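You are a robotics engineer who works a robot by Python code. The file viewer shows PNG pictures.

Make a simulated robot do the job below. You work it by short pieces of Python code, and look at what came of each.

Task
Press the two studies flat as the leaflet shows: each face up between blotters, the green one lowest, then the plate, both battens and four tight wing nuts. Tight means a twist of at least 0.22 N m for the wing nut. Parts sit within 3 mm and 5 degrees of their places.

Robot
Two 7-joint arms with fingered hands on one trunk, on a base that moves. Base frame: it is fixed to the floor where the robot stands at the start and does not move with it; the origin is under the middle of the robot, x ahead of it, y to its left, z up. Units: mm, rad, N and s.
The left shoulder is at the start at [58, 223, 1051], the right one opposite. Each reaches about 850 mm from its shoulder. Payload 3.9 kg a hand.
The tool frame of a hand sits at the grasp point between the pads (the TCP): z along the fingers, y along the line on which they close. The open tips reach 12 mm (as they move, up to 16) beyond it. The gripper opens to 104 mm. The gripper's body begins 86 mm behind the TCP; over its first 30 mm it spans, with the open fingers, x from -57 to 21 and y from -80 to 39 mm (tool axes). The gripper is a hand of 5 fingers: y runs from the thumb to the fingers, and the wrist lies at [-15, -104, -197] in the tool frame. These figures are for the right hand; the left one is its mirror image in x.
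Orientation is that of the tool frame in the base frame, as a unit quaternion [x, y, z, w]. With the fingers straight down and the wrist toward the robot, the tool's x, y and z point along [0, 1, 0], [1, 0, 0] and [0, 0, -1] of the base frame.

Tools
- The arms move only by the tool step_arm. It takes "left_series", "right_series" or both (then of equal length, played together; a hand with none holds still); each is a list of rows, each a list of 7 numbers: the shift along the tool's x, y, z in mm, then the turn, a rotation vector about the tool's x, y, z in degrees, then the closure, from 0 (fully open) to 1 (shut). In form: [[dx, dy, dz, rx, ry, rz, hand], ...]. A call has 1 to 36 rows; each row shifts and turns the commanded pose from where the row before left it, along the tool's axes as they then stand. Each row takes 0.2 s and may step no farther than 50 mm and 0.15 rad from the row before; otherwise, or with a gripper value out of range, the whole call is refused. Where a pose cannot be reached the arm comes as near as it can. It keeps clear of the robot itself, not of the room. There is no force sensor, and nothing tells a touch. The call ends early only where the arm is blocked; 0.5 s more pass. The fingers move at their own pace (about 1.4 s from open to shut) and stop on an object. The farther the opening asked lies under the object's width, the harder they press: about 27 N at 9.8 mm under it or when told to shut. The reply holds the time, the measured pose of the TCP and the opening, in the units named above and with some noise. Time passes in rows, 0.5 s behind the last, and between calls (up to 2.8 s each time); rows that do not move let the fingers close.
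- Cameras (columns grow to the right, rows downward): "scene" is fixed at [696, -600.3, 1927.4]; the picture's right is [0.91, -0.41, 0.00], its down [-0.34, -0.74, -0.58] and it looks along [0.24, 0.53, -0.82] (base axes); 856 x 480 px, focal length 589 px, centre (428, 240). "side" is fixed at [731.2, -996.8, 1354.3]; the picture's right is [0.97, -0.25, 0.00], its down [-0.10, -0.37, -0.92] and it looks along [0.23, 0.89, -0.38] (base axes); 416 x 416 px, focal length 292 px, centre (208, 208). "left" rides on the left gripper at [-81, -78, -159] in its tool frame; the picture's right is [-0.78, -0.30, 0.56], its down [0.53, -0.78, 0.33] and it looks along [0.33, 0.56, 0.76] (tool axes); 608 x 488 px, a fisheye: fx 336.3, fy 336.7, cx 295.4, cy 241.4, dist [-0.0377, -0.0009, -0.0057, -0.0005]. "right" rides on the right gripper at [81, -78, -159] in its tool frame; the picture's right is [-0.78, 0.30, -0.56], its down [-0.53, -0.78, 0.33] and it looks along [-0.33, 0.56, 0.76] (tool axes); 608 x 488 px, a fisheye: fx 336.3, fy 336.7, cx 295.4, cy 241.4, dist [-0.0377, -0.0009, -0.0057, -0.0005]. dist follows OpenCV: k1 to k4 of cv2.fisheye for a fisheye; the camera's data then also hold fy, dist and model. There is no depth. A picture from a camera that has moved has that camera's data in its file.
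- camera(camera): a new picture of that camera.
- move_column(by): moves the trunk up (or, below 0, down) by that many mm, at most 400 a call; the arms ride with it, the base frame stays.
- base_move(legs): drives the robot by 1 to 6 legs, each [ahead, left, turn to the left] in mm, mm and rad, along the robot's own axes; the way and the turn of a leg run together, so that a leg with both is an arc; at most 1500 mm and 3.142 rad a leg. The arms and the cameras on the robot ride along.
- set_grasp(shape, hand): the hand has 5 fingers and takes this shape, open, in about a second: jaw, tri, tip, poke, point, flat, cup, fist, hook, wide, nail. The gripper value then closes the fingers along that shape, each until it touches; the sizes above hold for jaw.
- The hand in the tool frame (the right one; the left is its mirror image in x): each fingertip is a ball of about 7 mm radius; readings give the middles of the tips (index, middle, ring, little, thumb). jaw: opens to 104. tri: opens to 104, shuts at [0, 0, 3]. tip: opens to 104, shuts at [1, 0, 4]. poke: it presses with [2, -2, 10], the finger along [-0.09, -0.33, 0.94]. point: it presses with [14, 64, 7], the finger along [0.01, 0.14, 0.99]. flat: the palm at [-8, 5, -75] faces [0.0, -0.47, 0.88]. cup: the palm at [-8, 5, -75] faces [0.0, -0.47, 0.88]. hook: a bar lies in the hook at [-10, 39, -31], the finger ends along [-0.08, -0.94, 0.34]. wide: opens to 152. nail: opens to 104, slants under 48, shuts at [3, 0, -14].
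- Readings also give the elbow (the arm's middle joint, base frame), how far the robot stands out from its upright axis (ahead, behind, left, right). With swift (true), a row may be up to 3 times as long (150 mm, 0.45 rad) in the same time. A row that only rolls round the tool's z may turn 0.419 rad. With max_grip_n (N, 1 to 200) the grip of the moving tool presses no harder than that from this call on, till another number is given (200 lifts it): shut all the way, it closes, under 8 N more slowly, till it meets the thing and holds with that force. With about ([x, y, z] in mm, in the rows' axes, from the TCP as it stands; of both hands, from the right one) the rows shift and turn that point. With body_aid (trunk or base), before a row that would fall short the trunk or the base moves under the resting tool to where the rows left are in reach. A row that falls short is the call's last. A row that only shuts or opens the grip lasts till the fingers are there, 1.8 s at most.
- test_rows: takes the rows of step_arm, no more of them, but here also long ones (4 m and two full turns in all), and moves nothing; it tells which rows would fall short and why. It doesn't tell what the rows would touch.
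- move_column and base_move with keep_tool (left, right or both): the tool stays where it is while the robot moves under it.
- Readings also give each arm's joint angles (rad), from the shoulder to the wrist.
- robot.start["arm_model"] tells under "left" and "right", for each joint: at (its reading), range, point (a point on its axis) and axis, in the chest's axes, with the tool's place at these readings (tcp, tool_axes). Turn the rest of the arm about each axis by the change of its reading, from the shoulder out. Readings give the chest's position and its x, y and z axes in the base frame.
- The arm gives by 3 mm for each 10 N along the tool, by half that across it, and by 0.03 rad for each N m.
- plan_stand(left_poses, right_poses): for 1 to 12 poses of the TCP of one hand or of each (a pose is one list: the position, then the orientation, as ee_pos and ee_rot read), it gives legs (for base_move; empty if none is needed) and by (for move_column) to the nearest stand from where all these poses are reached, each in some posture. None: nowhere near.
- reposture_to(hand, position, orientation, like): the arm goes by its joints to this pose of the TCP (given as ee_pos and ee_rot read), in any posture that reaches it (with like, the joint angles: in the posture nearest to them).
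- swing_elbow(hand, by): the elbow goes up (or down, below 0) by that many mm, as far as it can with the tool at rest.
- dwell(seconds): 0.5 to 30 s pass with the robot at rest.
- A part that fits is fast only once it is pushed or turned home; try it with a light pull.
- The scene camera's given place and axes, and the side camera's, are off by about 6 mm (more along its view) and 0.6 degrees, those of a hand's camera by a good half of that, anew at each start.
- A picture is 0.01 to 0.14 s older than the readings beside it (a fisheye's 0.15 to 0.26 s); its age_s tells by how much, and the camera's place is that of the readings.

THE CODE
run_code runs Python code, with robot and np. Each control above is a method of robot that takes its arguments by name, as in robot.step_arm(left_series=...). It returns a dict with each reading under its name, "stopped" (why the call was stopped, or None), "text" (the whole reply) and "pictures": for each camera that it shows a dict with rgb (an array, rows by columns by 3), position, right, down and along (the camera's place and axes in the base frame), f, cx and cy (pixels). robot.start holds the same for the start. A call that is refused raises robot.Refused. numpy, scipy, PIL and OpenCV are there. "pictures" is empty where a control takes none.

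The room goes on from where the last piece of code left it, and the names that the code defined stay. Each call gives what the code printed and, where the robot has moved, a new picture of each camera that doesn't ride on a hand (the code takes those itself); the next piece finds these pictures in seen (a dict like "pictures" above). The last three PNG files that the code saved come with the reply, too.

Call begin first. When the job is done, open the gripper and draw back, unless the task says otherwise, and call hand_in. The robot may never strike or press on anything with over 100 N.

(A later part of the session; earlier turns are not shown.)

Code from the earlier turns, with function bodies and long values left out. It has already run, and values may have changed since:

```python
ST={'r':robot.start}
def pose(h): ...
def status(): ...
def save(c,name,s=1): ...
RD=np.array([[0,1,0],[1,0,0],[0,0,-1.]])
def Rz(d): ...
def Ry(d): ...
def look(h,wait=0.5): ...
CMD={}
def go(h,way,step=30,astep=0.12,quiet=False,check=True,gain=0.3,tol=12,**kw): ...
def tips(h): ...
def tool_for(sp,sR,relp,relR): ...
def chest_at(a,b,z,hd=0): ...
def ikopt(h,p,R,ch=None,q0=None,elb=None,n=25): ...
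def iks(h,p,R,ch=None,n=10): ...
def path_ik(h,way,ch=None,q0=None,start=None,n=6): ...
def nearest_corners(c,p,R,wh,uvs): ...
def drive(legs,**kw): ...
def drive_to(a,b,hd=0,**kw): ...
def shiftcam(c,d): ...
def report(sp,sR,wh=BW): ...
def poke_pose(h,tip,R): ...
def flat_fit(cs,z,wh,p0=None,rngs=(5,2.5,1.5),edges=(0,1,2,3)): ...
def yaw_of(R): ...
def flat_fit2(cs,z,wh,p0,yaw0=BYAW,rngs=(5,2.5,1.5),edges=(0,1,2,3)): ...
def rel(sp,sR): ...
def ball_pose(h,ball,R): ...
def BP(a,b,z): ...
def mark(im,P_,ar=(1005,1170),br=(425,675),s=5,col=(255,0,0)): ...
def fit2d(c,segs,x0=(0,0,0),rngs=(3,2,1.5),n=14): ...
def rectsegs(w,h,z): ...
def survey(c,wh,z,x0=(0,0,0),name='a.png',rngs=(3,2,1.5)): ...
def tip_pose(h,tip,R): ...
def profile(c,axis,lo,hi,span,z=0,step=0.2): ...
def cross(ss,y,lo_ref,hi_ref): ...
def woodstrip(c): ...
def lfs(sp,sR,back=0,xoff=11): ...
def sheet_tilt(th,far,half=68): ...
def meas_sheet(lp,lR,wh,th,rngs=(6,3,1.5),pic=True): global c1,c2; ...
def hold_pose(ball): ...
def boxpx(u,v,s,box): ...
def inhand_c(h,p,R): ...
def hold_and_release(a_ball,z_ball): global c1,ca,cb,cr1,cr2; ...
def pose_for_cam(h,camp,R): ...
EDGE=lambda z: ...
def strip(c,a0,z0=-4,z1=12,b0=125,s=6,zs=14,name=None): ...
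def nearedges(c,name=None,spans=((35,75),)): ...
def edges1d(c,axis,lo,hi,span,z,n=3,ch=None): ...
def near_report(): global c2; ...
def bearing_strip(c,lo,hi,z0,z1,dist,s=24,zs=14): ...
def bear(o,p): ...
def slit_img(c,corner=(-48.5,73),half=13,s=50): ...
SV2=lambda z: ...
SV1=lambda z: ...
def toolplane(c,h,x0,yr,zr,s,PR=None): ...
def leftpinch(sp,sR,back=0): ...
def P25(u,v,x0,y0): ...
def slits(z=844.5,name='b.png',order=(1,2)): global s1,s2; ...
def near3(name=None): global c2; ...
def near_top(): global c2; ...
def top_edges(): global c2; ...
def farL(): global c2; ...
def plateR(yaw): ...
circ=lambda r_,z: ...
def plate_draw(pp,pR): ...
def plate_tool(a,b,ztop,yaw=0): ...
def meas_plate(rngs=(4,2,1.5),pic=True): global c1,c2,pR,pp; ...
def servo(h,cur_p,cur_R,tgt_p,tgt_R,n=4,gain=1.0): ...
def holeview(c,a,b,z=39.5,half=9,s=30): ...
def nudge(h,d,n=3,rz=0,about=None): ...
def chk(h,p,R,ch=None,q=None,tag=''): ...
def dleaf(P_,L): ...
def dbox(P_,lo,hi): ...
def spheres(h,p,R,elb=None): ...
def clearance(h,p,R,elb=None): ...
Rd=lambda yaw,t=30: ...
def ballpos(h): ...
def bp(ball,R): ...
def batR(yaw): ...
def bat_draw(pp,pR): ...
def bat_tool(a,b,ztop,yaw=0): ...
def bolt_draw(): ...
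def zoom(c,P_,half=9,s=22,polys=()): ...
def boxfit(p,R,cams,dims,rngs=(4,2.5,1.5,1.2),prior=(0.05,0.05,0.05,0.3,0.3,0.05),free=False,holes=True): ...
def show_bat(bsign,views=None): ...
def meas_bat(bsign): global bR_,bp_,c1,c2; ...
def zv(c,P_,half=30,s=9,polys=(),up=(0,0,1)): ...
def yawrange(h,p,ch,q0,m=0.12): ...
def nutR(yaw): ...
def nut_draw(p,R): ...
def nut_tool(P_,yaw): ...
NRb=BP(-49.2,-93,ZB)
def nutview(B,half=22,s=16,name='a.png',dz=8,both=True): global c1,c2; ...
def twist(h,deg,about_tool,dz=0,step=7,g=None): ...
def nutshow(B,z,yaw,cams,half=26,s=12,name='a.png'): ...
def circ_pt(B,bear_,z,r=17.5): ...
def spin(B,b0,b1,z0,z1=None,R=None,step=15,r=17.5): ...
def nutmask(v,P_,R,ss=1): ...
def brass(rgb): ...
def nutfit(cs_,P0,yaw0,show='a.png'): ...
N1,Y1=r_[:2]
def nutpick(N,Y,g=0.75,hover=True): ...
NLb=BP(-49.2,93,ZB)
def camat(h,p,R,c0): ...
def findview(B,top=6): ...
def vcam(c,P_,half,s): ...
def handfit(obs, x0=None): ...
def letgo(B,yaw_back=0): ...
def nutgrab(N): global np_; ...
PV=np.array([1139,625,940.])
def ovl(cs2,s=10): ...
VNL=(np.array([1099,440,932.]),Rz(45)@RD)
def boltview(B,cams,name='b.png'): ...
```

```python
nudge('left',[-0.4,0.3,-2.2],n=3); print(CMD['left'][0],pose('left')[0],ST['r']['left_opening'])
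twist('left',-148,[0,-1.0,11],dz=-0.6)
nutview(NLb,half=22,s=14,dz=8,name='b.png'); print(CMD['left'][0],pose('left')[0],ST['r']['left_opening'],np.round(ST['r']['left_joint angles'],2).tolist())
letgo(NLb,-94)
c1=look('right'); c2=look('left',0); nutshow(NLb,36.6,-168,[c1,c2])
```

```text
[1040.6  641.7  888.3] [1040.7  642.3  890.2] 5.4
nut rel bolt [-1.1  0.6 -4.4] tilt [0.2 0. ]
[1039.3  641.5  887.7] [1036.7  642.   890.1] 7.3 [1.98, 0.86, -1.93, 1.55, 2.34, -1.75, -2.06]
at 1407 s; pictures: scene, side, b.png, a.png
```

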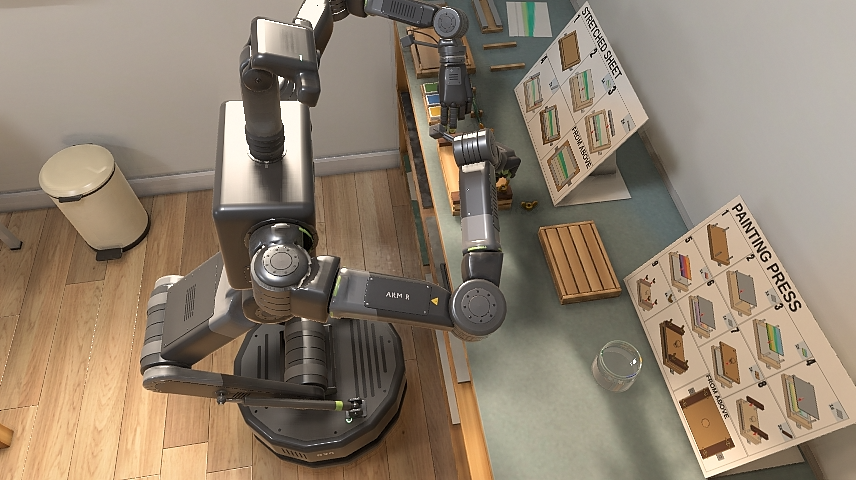

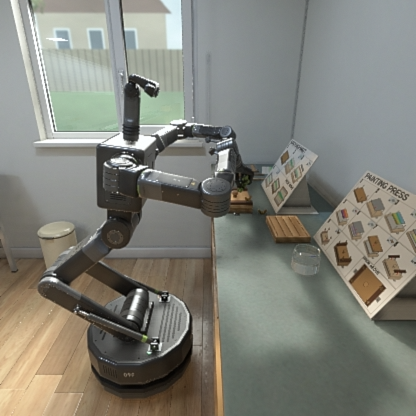

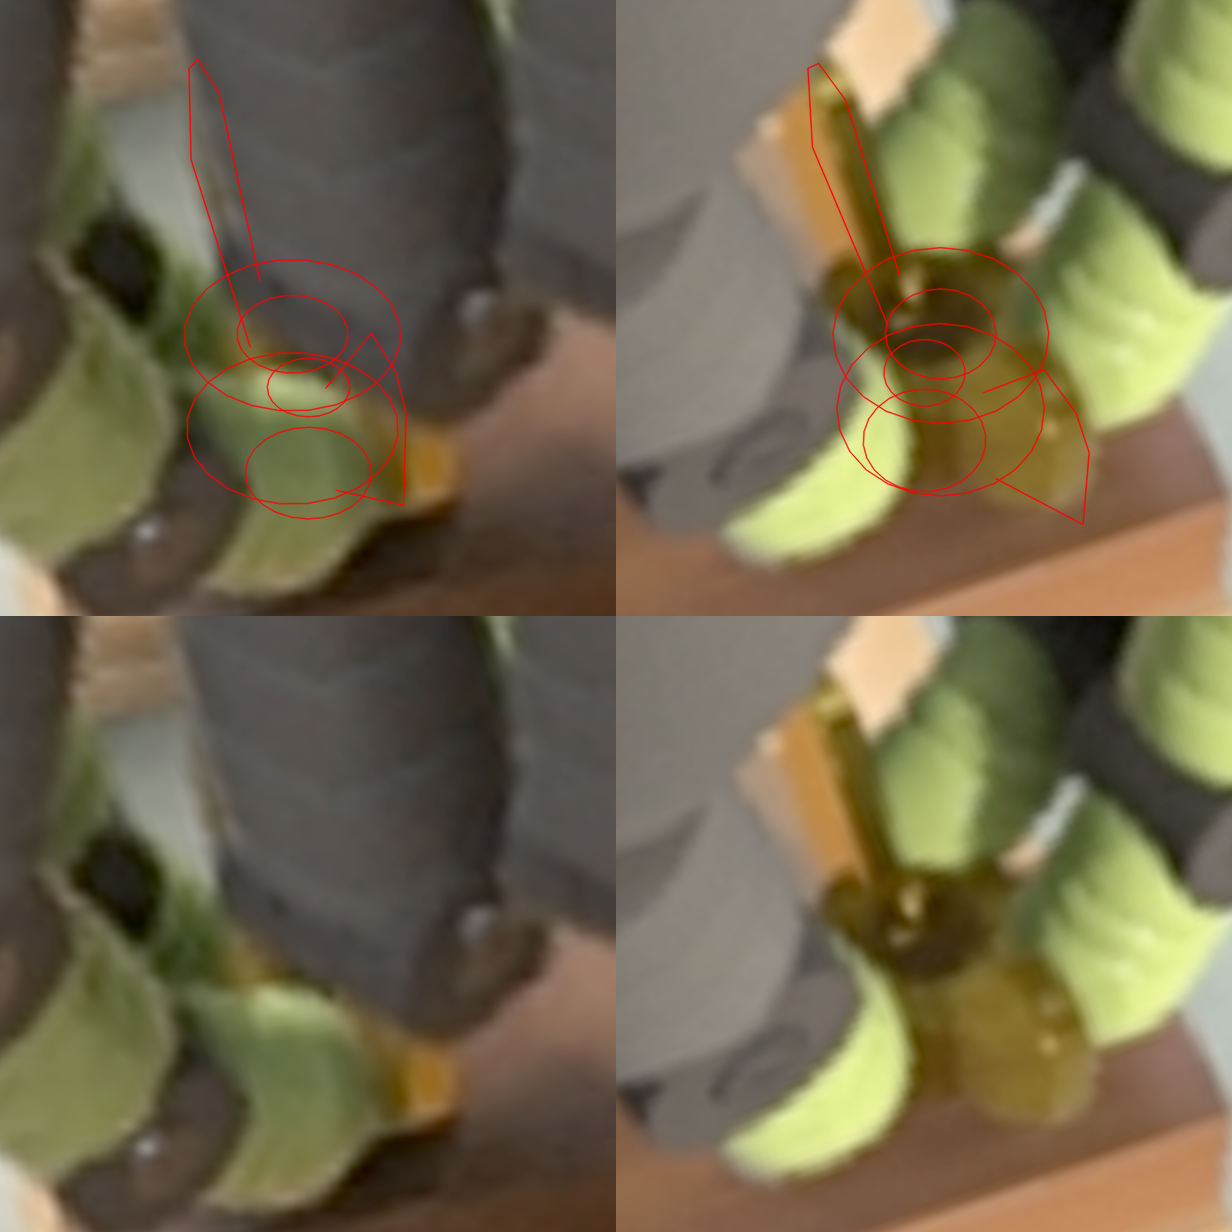

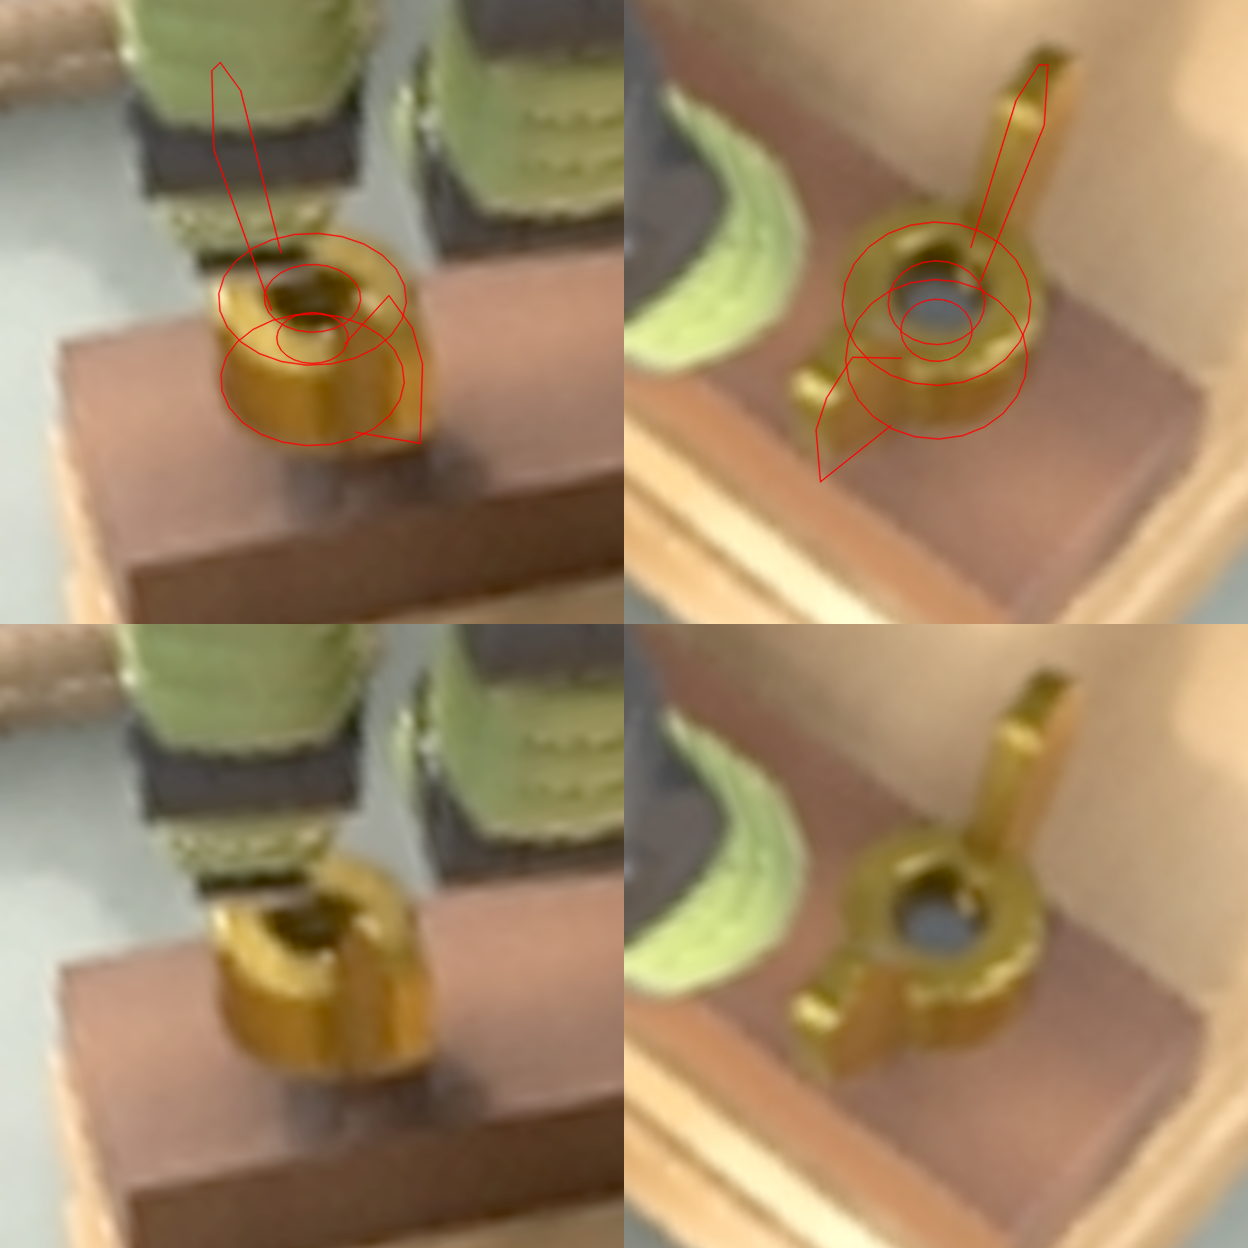

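```python
VNR=(np.array([1099,250,932.]),Rz(35)@RD)
go('right',[([1099,400,945],Rz(45)@RD),VNR])
RG=Rz(Y1)@Ry(-1.5)@RD
go('left',[([1100,600,945],RG),(N1+[0,0,120],RG)])
r_,c=nutpick(N1,Y1,g=0.70); save(c['rgb'],'b.png')
```

```text
right at [1099.   252.   929.9] err [-0.   2.  -2.1] aerr [ 0.   0.  -0.1] open 0.0
left at [1204.7  433.8  941.2] err [ 0.  -3.4  0.7] aerr [0.1 0.3 0.1] open 36.3
left at [1203.2  438.8  852.3] err [-1.4  1.7 -1.2] aerr [-0.   0.3  0.2] open 29.0
seen (array([1205.6,  437.4,  820.5]), np.float64(-93.98480295546442), np.float64(0.36)) tcp [1203.3  439.   852.2]
at 1414 s; pictures: scene, side, a.png, b.png
```

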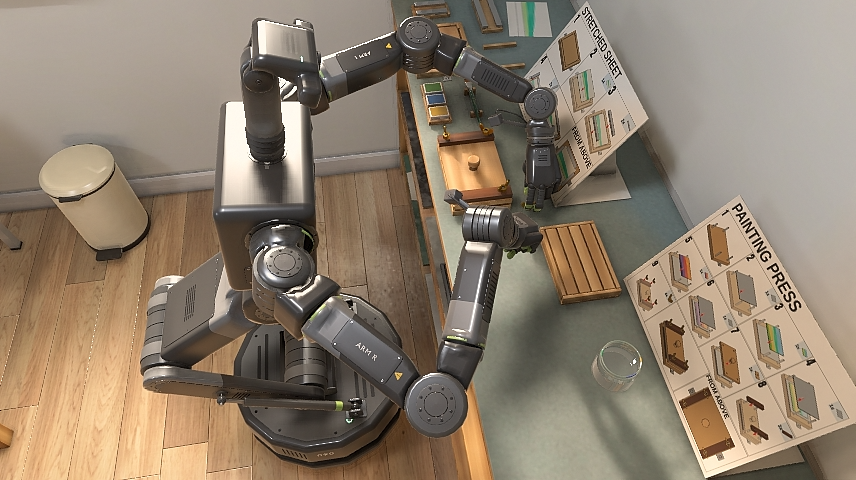

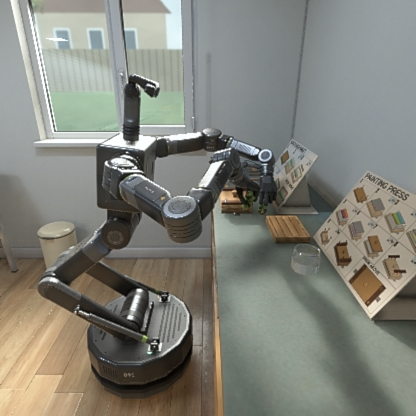

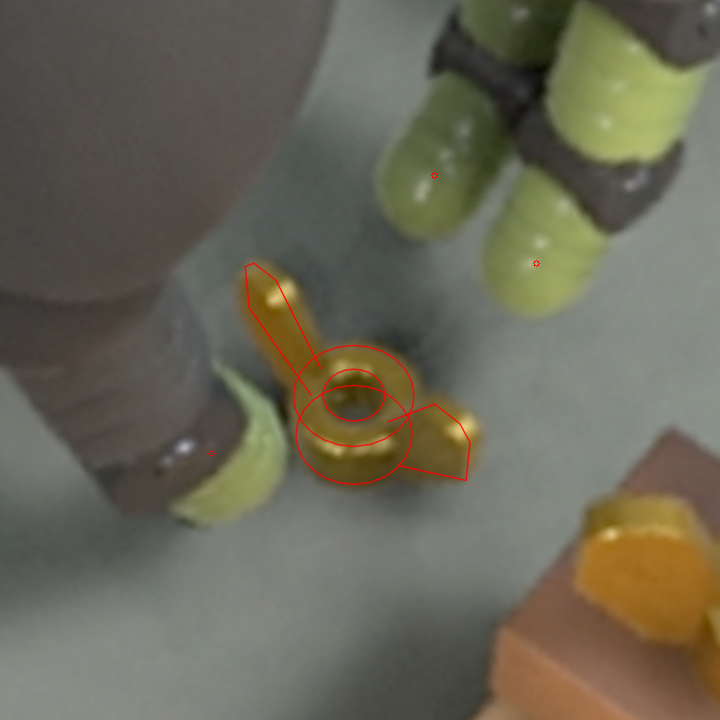

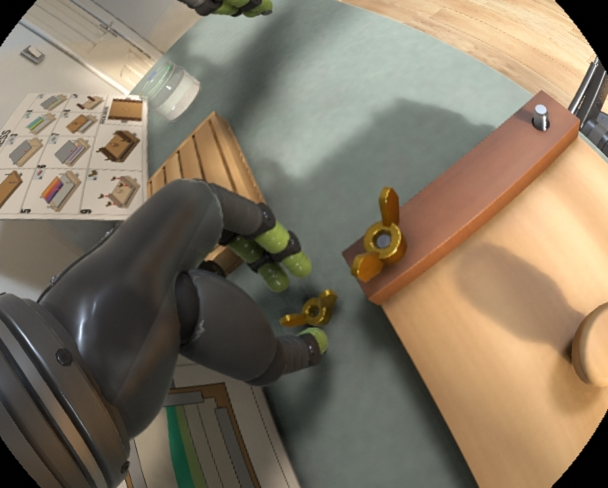

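```python
c=nutgrab(r_[0]); save(c['rgb'],'c.png')
PV2=np.array([1085,450,940.])
go('left',[(N1+[0,0,120],CMD['left'][1])])
go('right',[(VNR[0]+[40,-20,0],VNR[1])])
go('left',[(PV2,RD)])
nutview(NRb,name='b.png'); cA=(c1,c2); print(ST['r']['left_opening'])
go('left',[(PV2,Rz(70)@RD)])
nutview(NRb,name='b.png'); cB=(c1,c2); print(ST['r']['left_opening'])
nR=(Ry(-1.5)@RD).T@nutR(-5); np_=np.array([0,-0.8,13.2])
save(ovl([cA,cB]),'b.png')
```

```text
low [1205.7  436.7  836.1]
down [1205.1  437.1  832.7]
open 5.2 [[-9.0, 10.8, 4.4], [8.8, 7.6, 4.0], [1.5, -13.6, 2.0]] [1205.2  436.8  832.7] nut in tool [ 0.3 -1.  12.2]
open 5.4 [1207.3  437.5  856. ]
left at [1204.5  435.8  940.6] err [-0.2 -1.4  0.1] aerr [-0.   0.2  0.1] open 5.7
right at [1139.   229.9  931.5] err [ 0.  -0.1 -0.5] aerr [ 0.1  0.1 -0.1] open 0.0
left at [1085.9  449.5  941.1] err [ 0.9 -0.5  1.1] aerr [ 0.3 -0.5 -0.3] open 6.4
nut rel bolt [46.1 -5.9 47.5] tilt [ 1.1 -0.4]
6.4
left at [1085.9  449.4  940.6] err [ 0.9 -0.6  0.6] aerr [0.2 0.2 0.2] open 6.4
nut rel bolt [44.1 -5.5 46.1] tilt [0.7 1.2]
6.4
at 1429 s; pictures: scene, side, a.png, c.png, b.png
```

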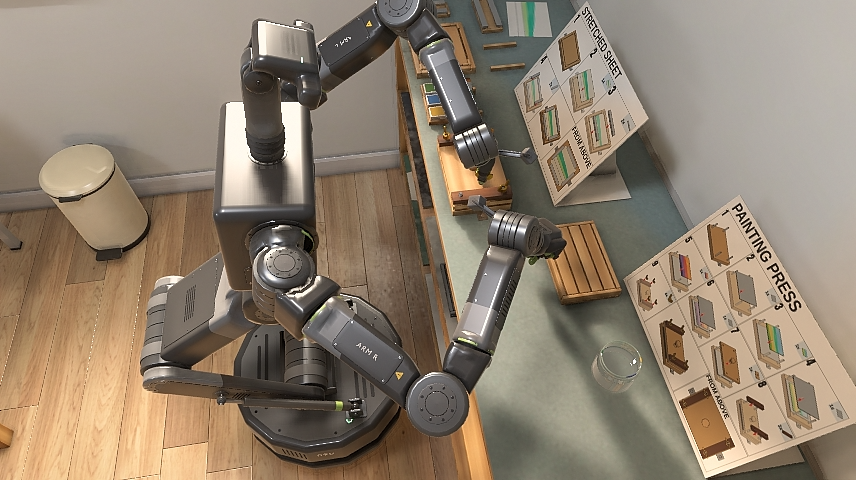

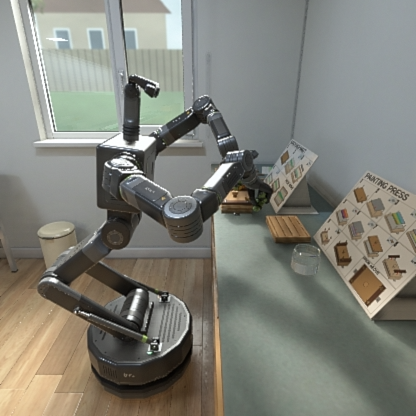

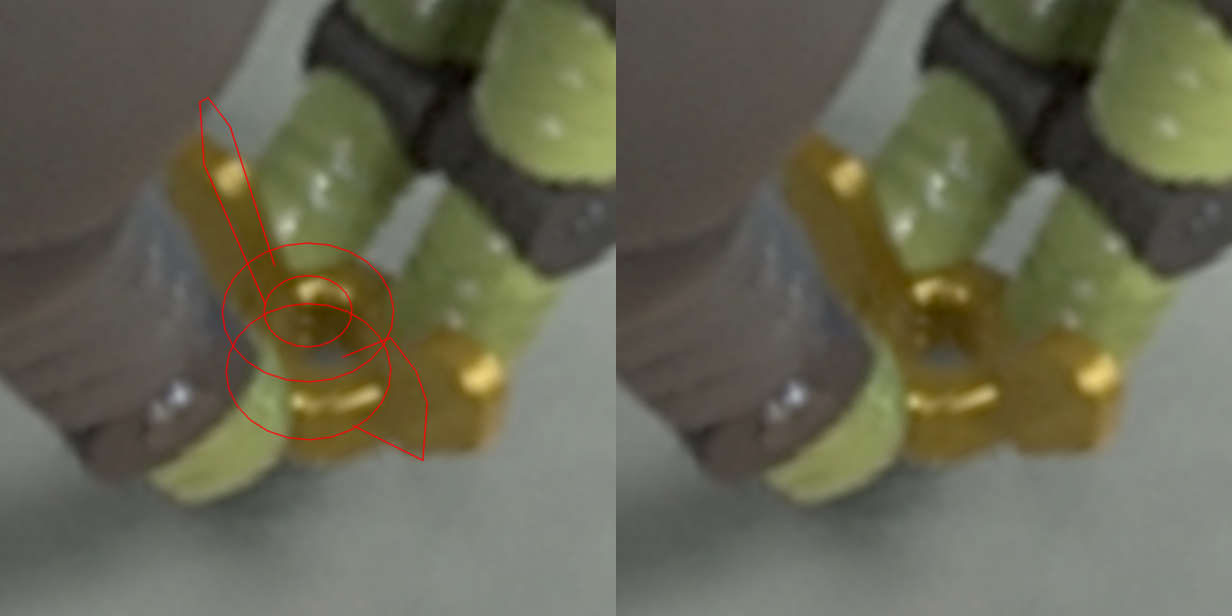

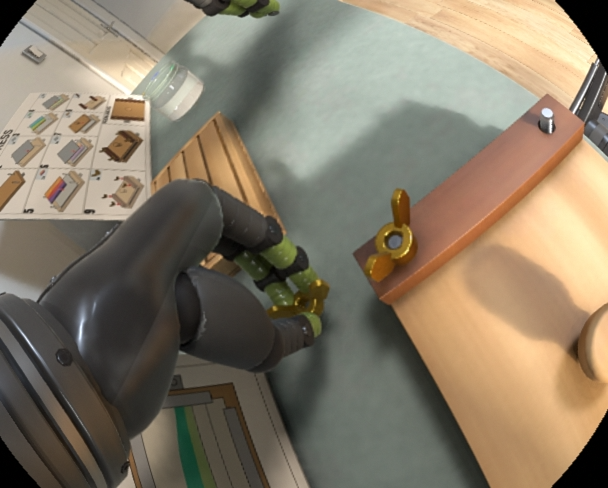

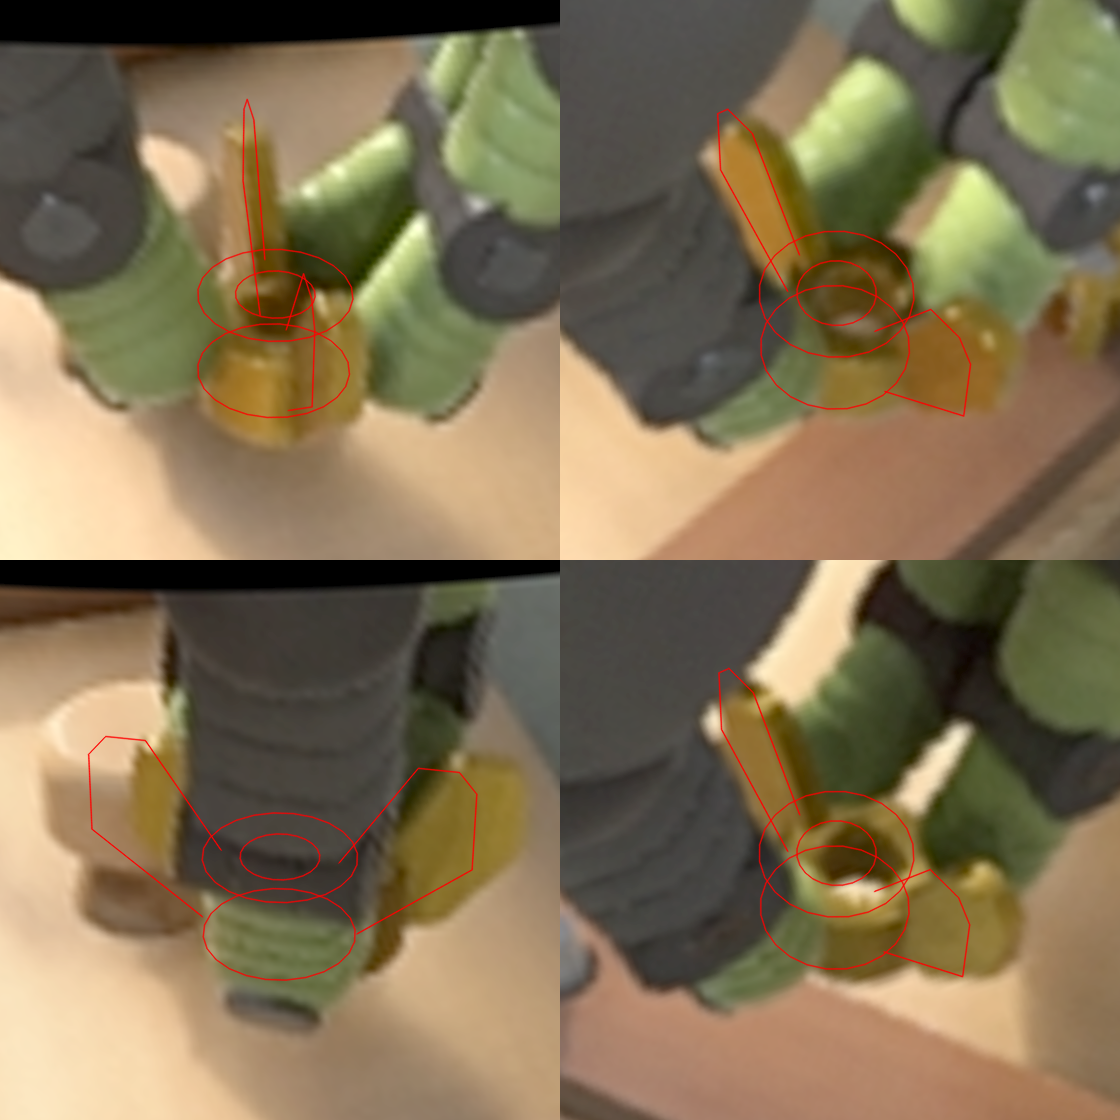

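```python
nR=(Ry(-1.5)@RD).T@nutR(3); np_=np.array([-3.6,-0.8,13.0])
save(ovl([cA,cB]),'b.png')
```

```text
at 1429 s; pictures: b.png
```

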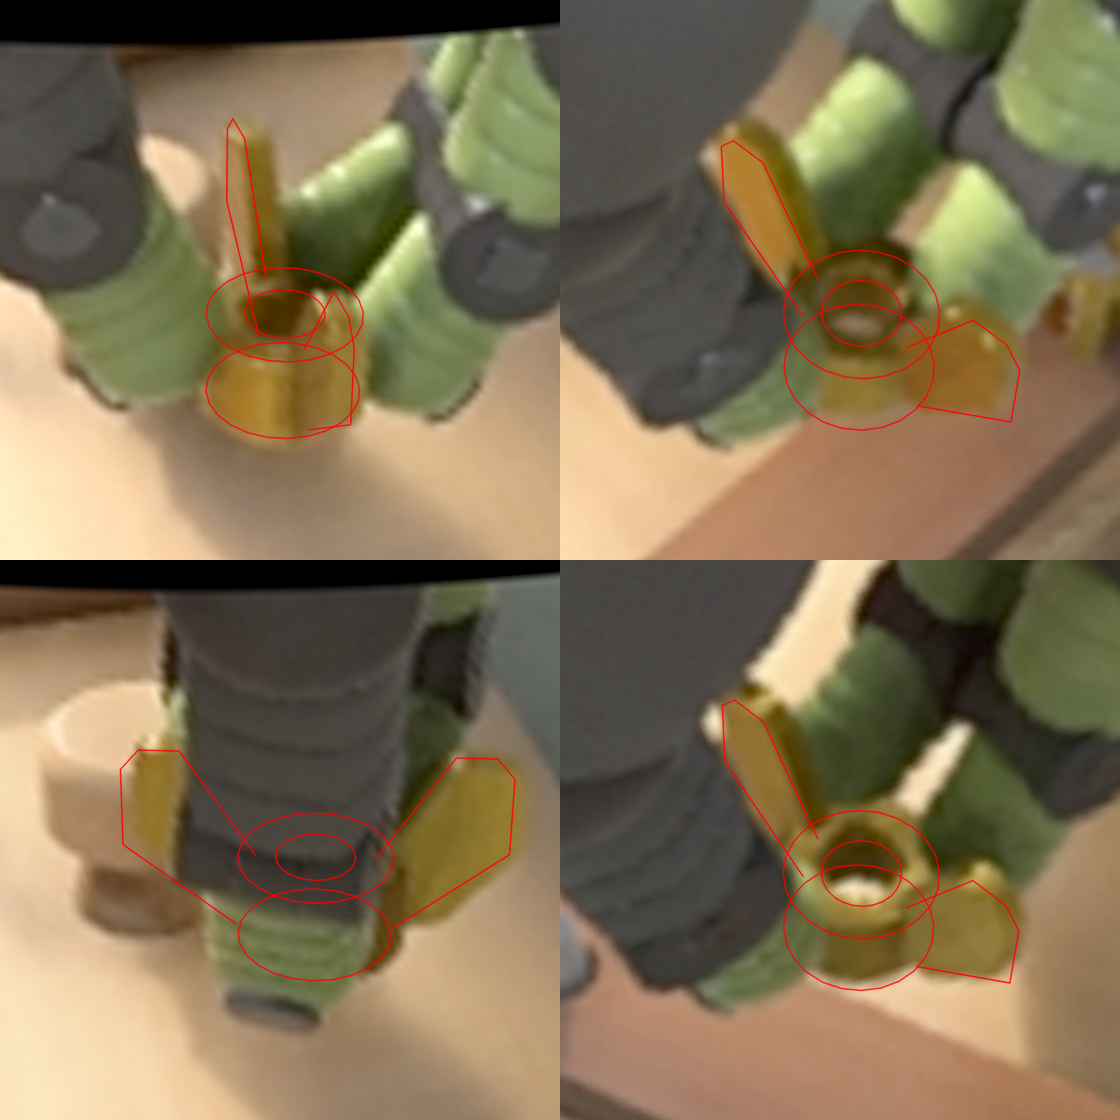

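```python
np_=np.array([-3.2,-0.3,12.7])
go('left',[(PV2,RD)])
go('left',[nut_tool(NRb+[0,0,45],3),nut_tool(NRb+[0,0,20],3)])
go('right',[(np.array([1099,255,925.]),Rz(40)@RD)])
c1=look('right'); c2=look('left',0); boltview(NRb,[c1,c2])
go('left',[nut_tool(NRb+[0,0,4],3)+(None,3)],gain=0)
nutview(NRb,half=22,s=14,dz=8); status()
```

```text
left at [1084.5  451.3  938.7] err [-0.5  1.3 -1.3] aerr [-0.2  0.1 -0.3] open 5.5
left at [1041.   460.   912.9] err [ 1.1  1.1 -0.8] aerr [ 0.1 -0.1  0.1] open 5.5
right at [1099.3  256.9  923.1] err [ 0.3  1.9 -1.9] aerr [ 0.2 -0.1  0. ] open 0.0
left at [1039.9  459.2  899.7] err [0.  0.3 2. ] aerr [ 0.1 -0.1  0.1] open 5.4
nut rel bolt [-0.   0.1  5.9] tilt [-0.1 -0.1]
t 1435.8 robotT [618.5 379.7] hd 0.003 chest [ 632.   377.4 1078.8] pitch 7.9 travel [-199.0, 192.0]
left [1039.8  459.   899.6] y [1.0, 0.002, 0.028] z [0.028, 0.001, -1.0] open 5.4 tri q [2.3, 0.5, -2.1, 2.32, 1.11, -1.23, 1.92] elb [ 916.5  744.4 1229.7]
right [1099.4  256.8  923. ] y [0.766, 0.643, 0.001] z [-0.001, 0.003, -1.0] open 0.0 tri q [1.46, 0.85, -1.1, 2.06, -1.87, 1.31, -2.68] elb [ 896.   -80.7 1025.1]
at 1436 s; pictures: scene, side, b.png, a.png
```

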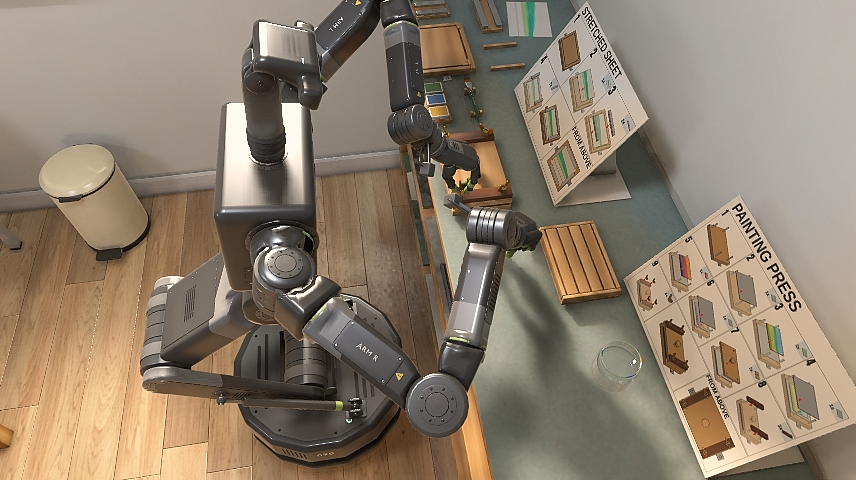

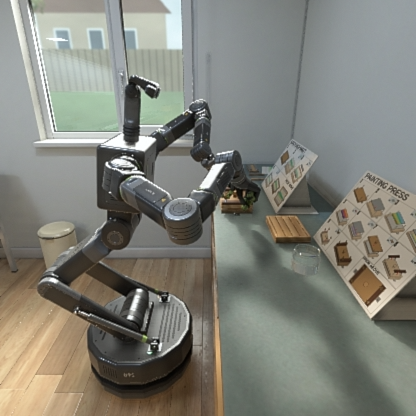

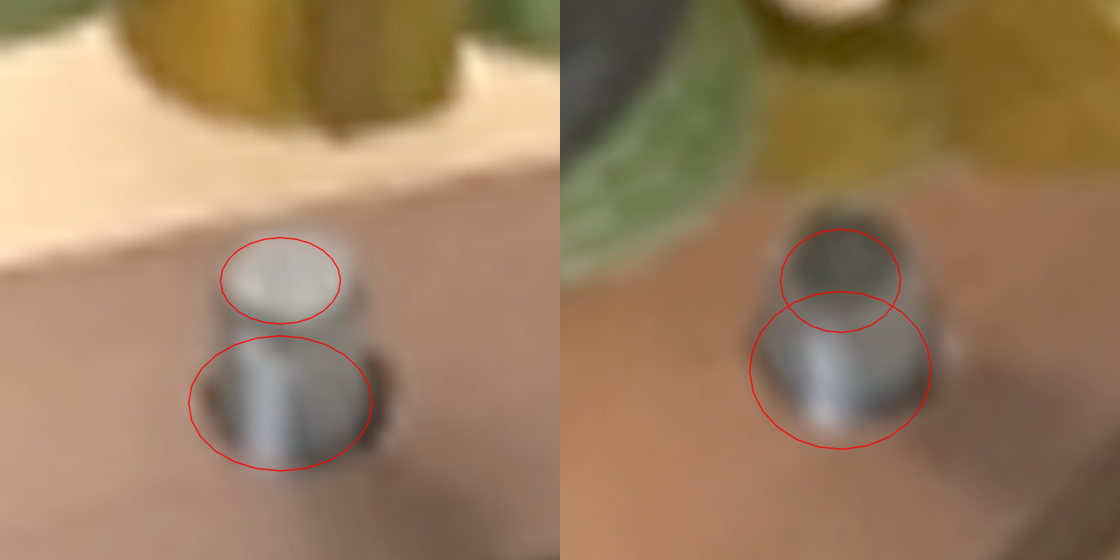

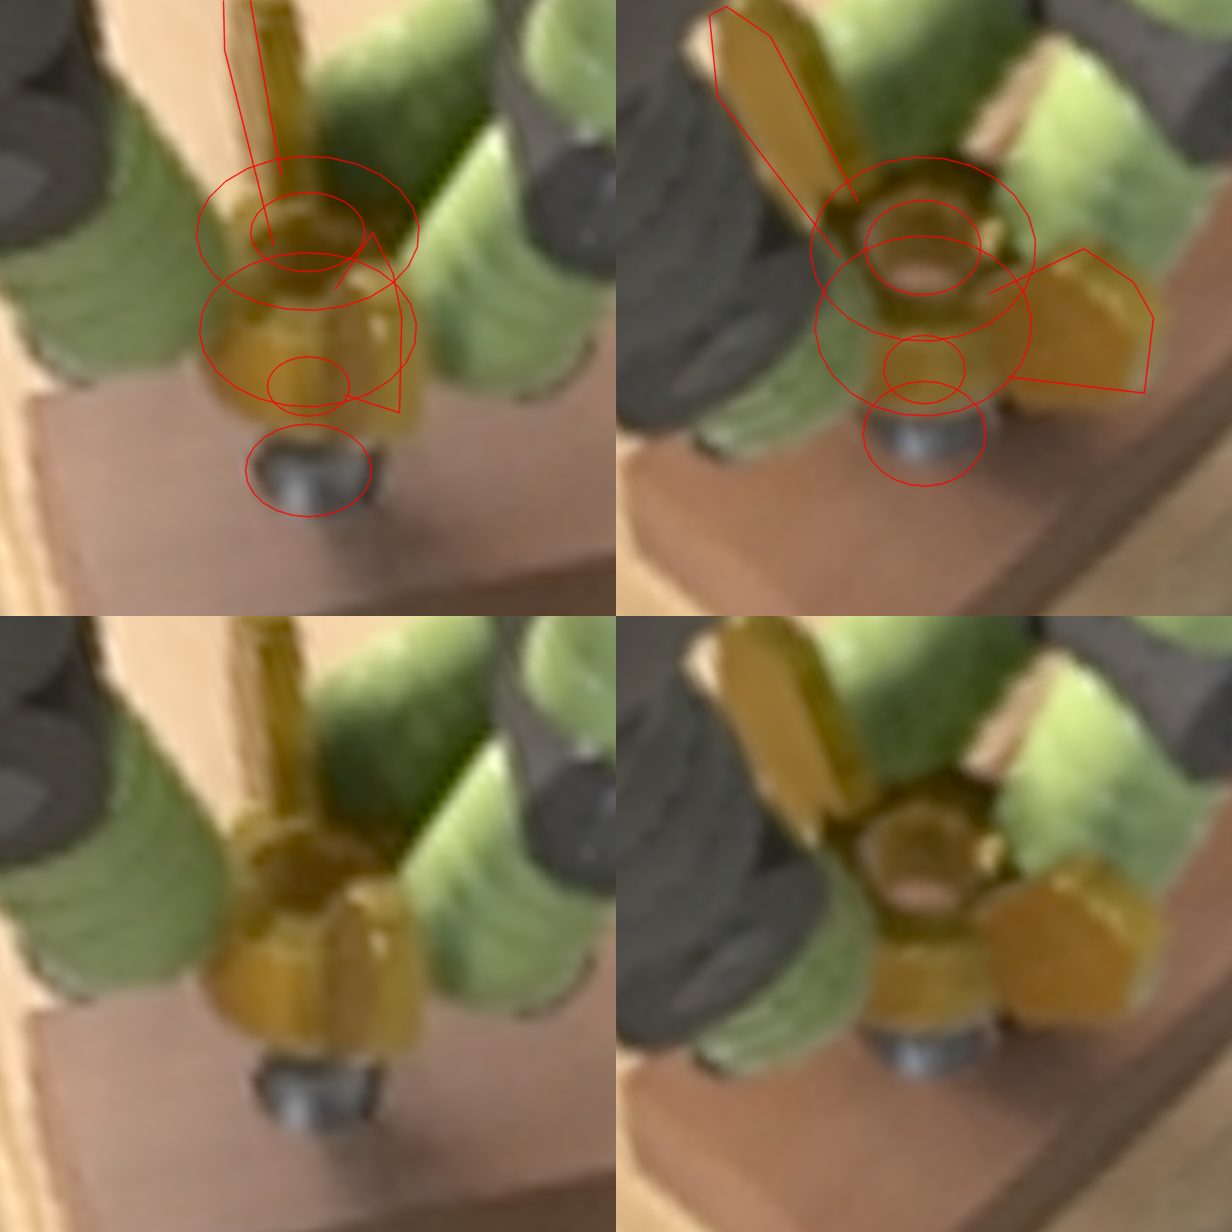

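```python
nudge('left',[0.3,0,-7.0],n=7)
nutview(NRb,half=22,s=14,dz=8); print(CMD['left'][0],pose('left')[0],ST['r']['left_opening'])
```

```text
nut rel bolt [ 0.1  0.1 -2.6] tilt [-0.1 -0.1]
[1040.2  458.9  890.7] [1039.9  459.   891.1] 5.5
at 1438 s; pictures: scene, side, a.png
```

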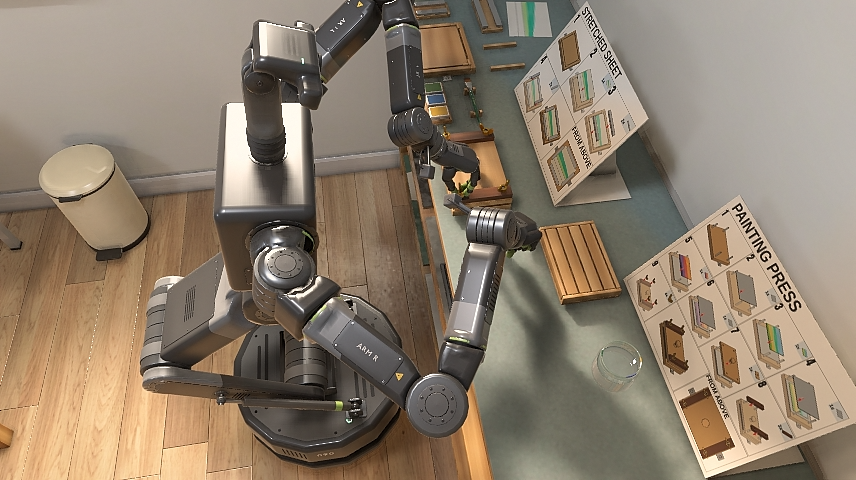

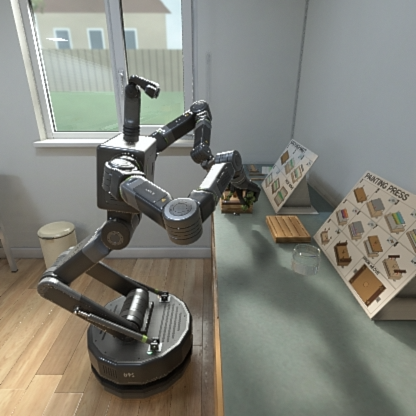

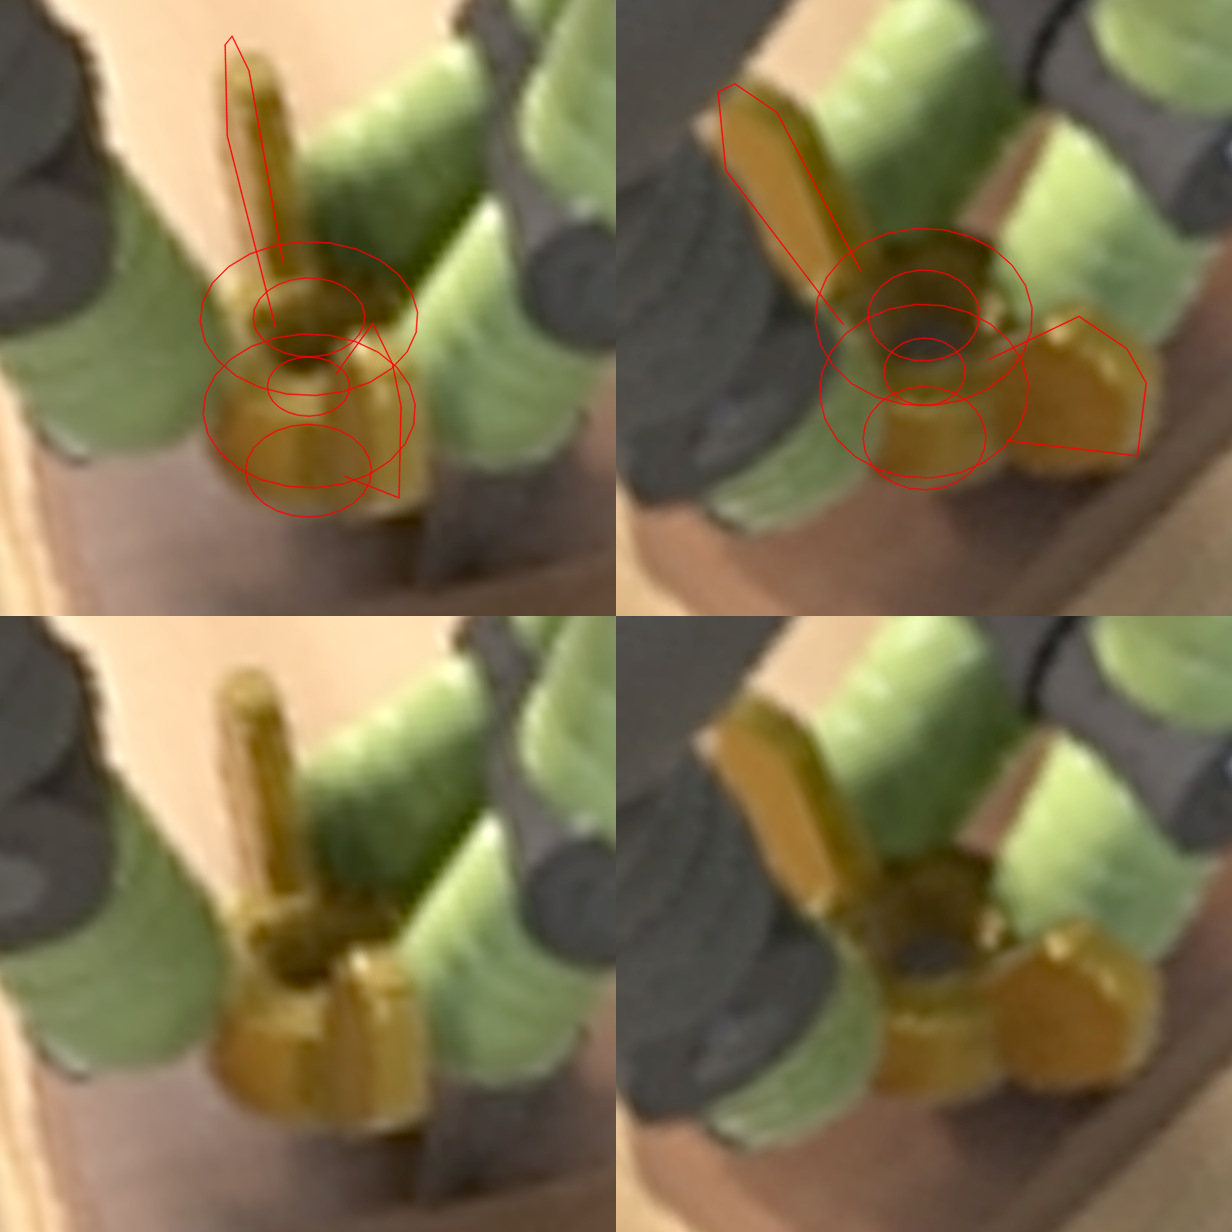

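```python
nudge('left',[0,0,-2.2],n=3); print(CMD['left'][0],pose('left')[0],ST['r']['left_opening'])
twist('left',-165,[-3.2,-0.3,11],dz=-0.6)
nutview(NRb,half=22,s=14,dz=8,name='b.png'); print(CMD['left'][0],pose('left')[0],ST['r']['left_opening'],np.round(ST['r']['left_joint angles'],2).tolist())
letgo(NRb,-30)
c1=look('right'); c2=look('left',0); nutshow(NRb,36.6,-160,[c1,c2])
```

```text
[1040.2  458.9  888.5] [1039.2  457.8  889.8] 5.2
nut rel bolt [-0.3 -1.1 -4.5] tilt [0.3 0.1]
[1041.   452.6  887.9] [1040.5  451.5  889.2] 5.3 [1.81, 0.41, -1.72, 1.44, 2.33, -1.68, -1.85]
at 1453 s; pictures: scene, side, b.png, a.png
```

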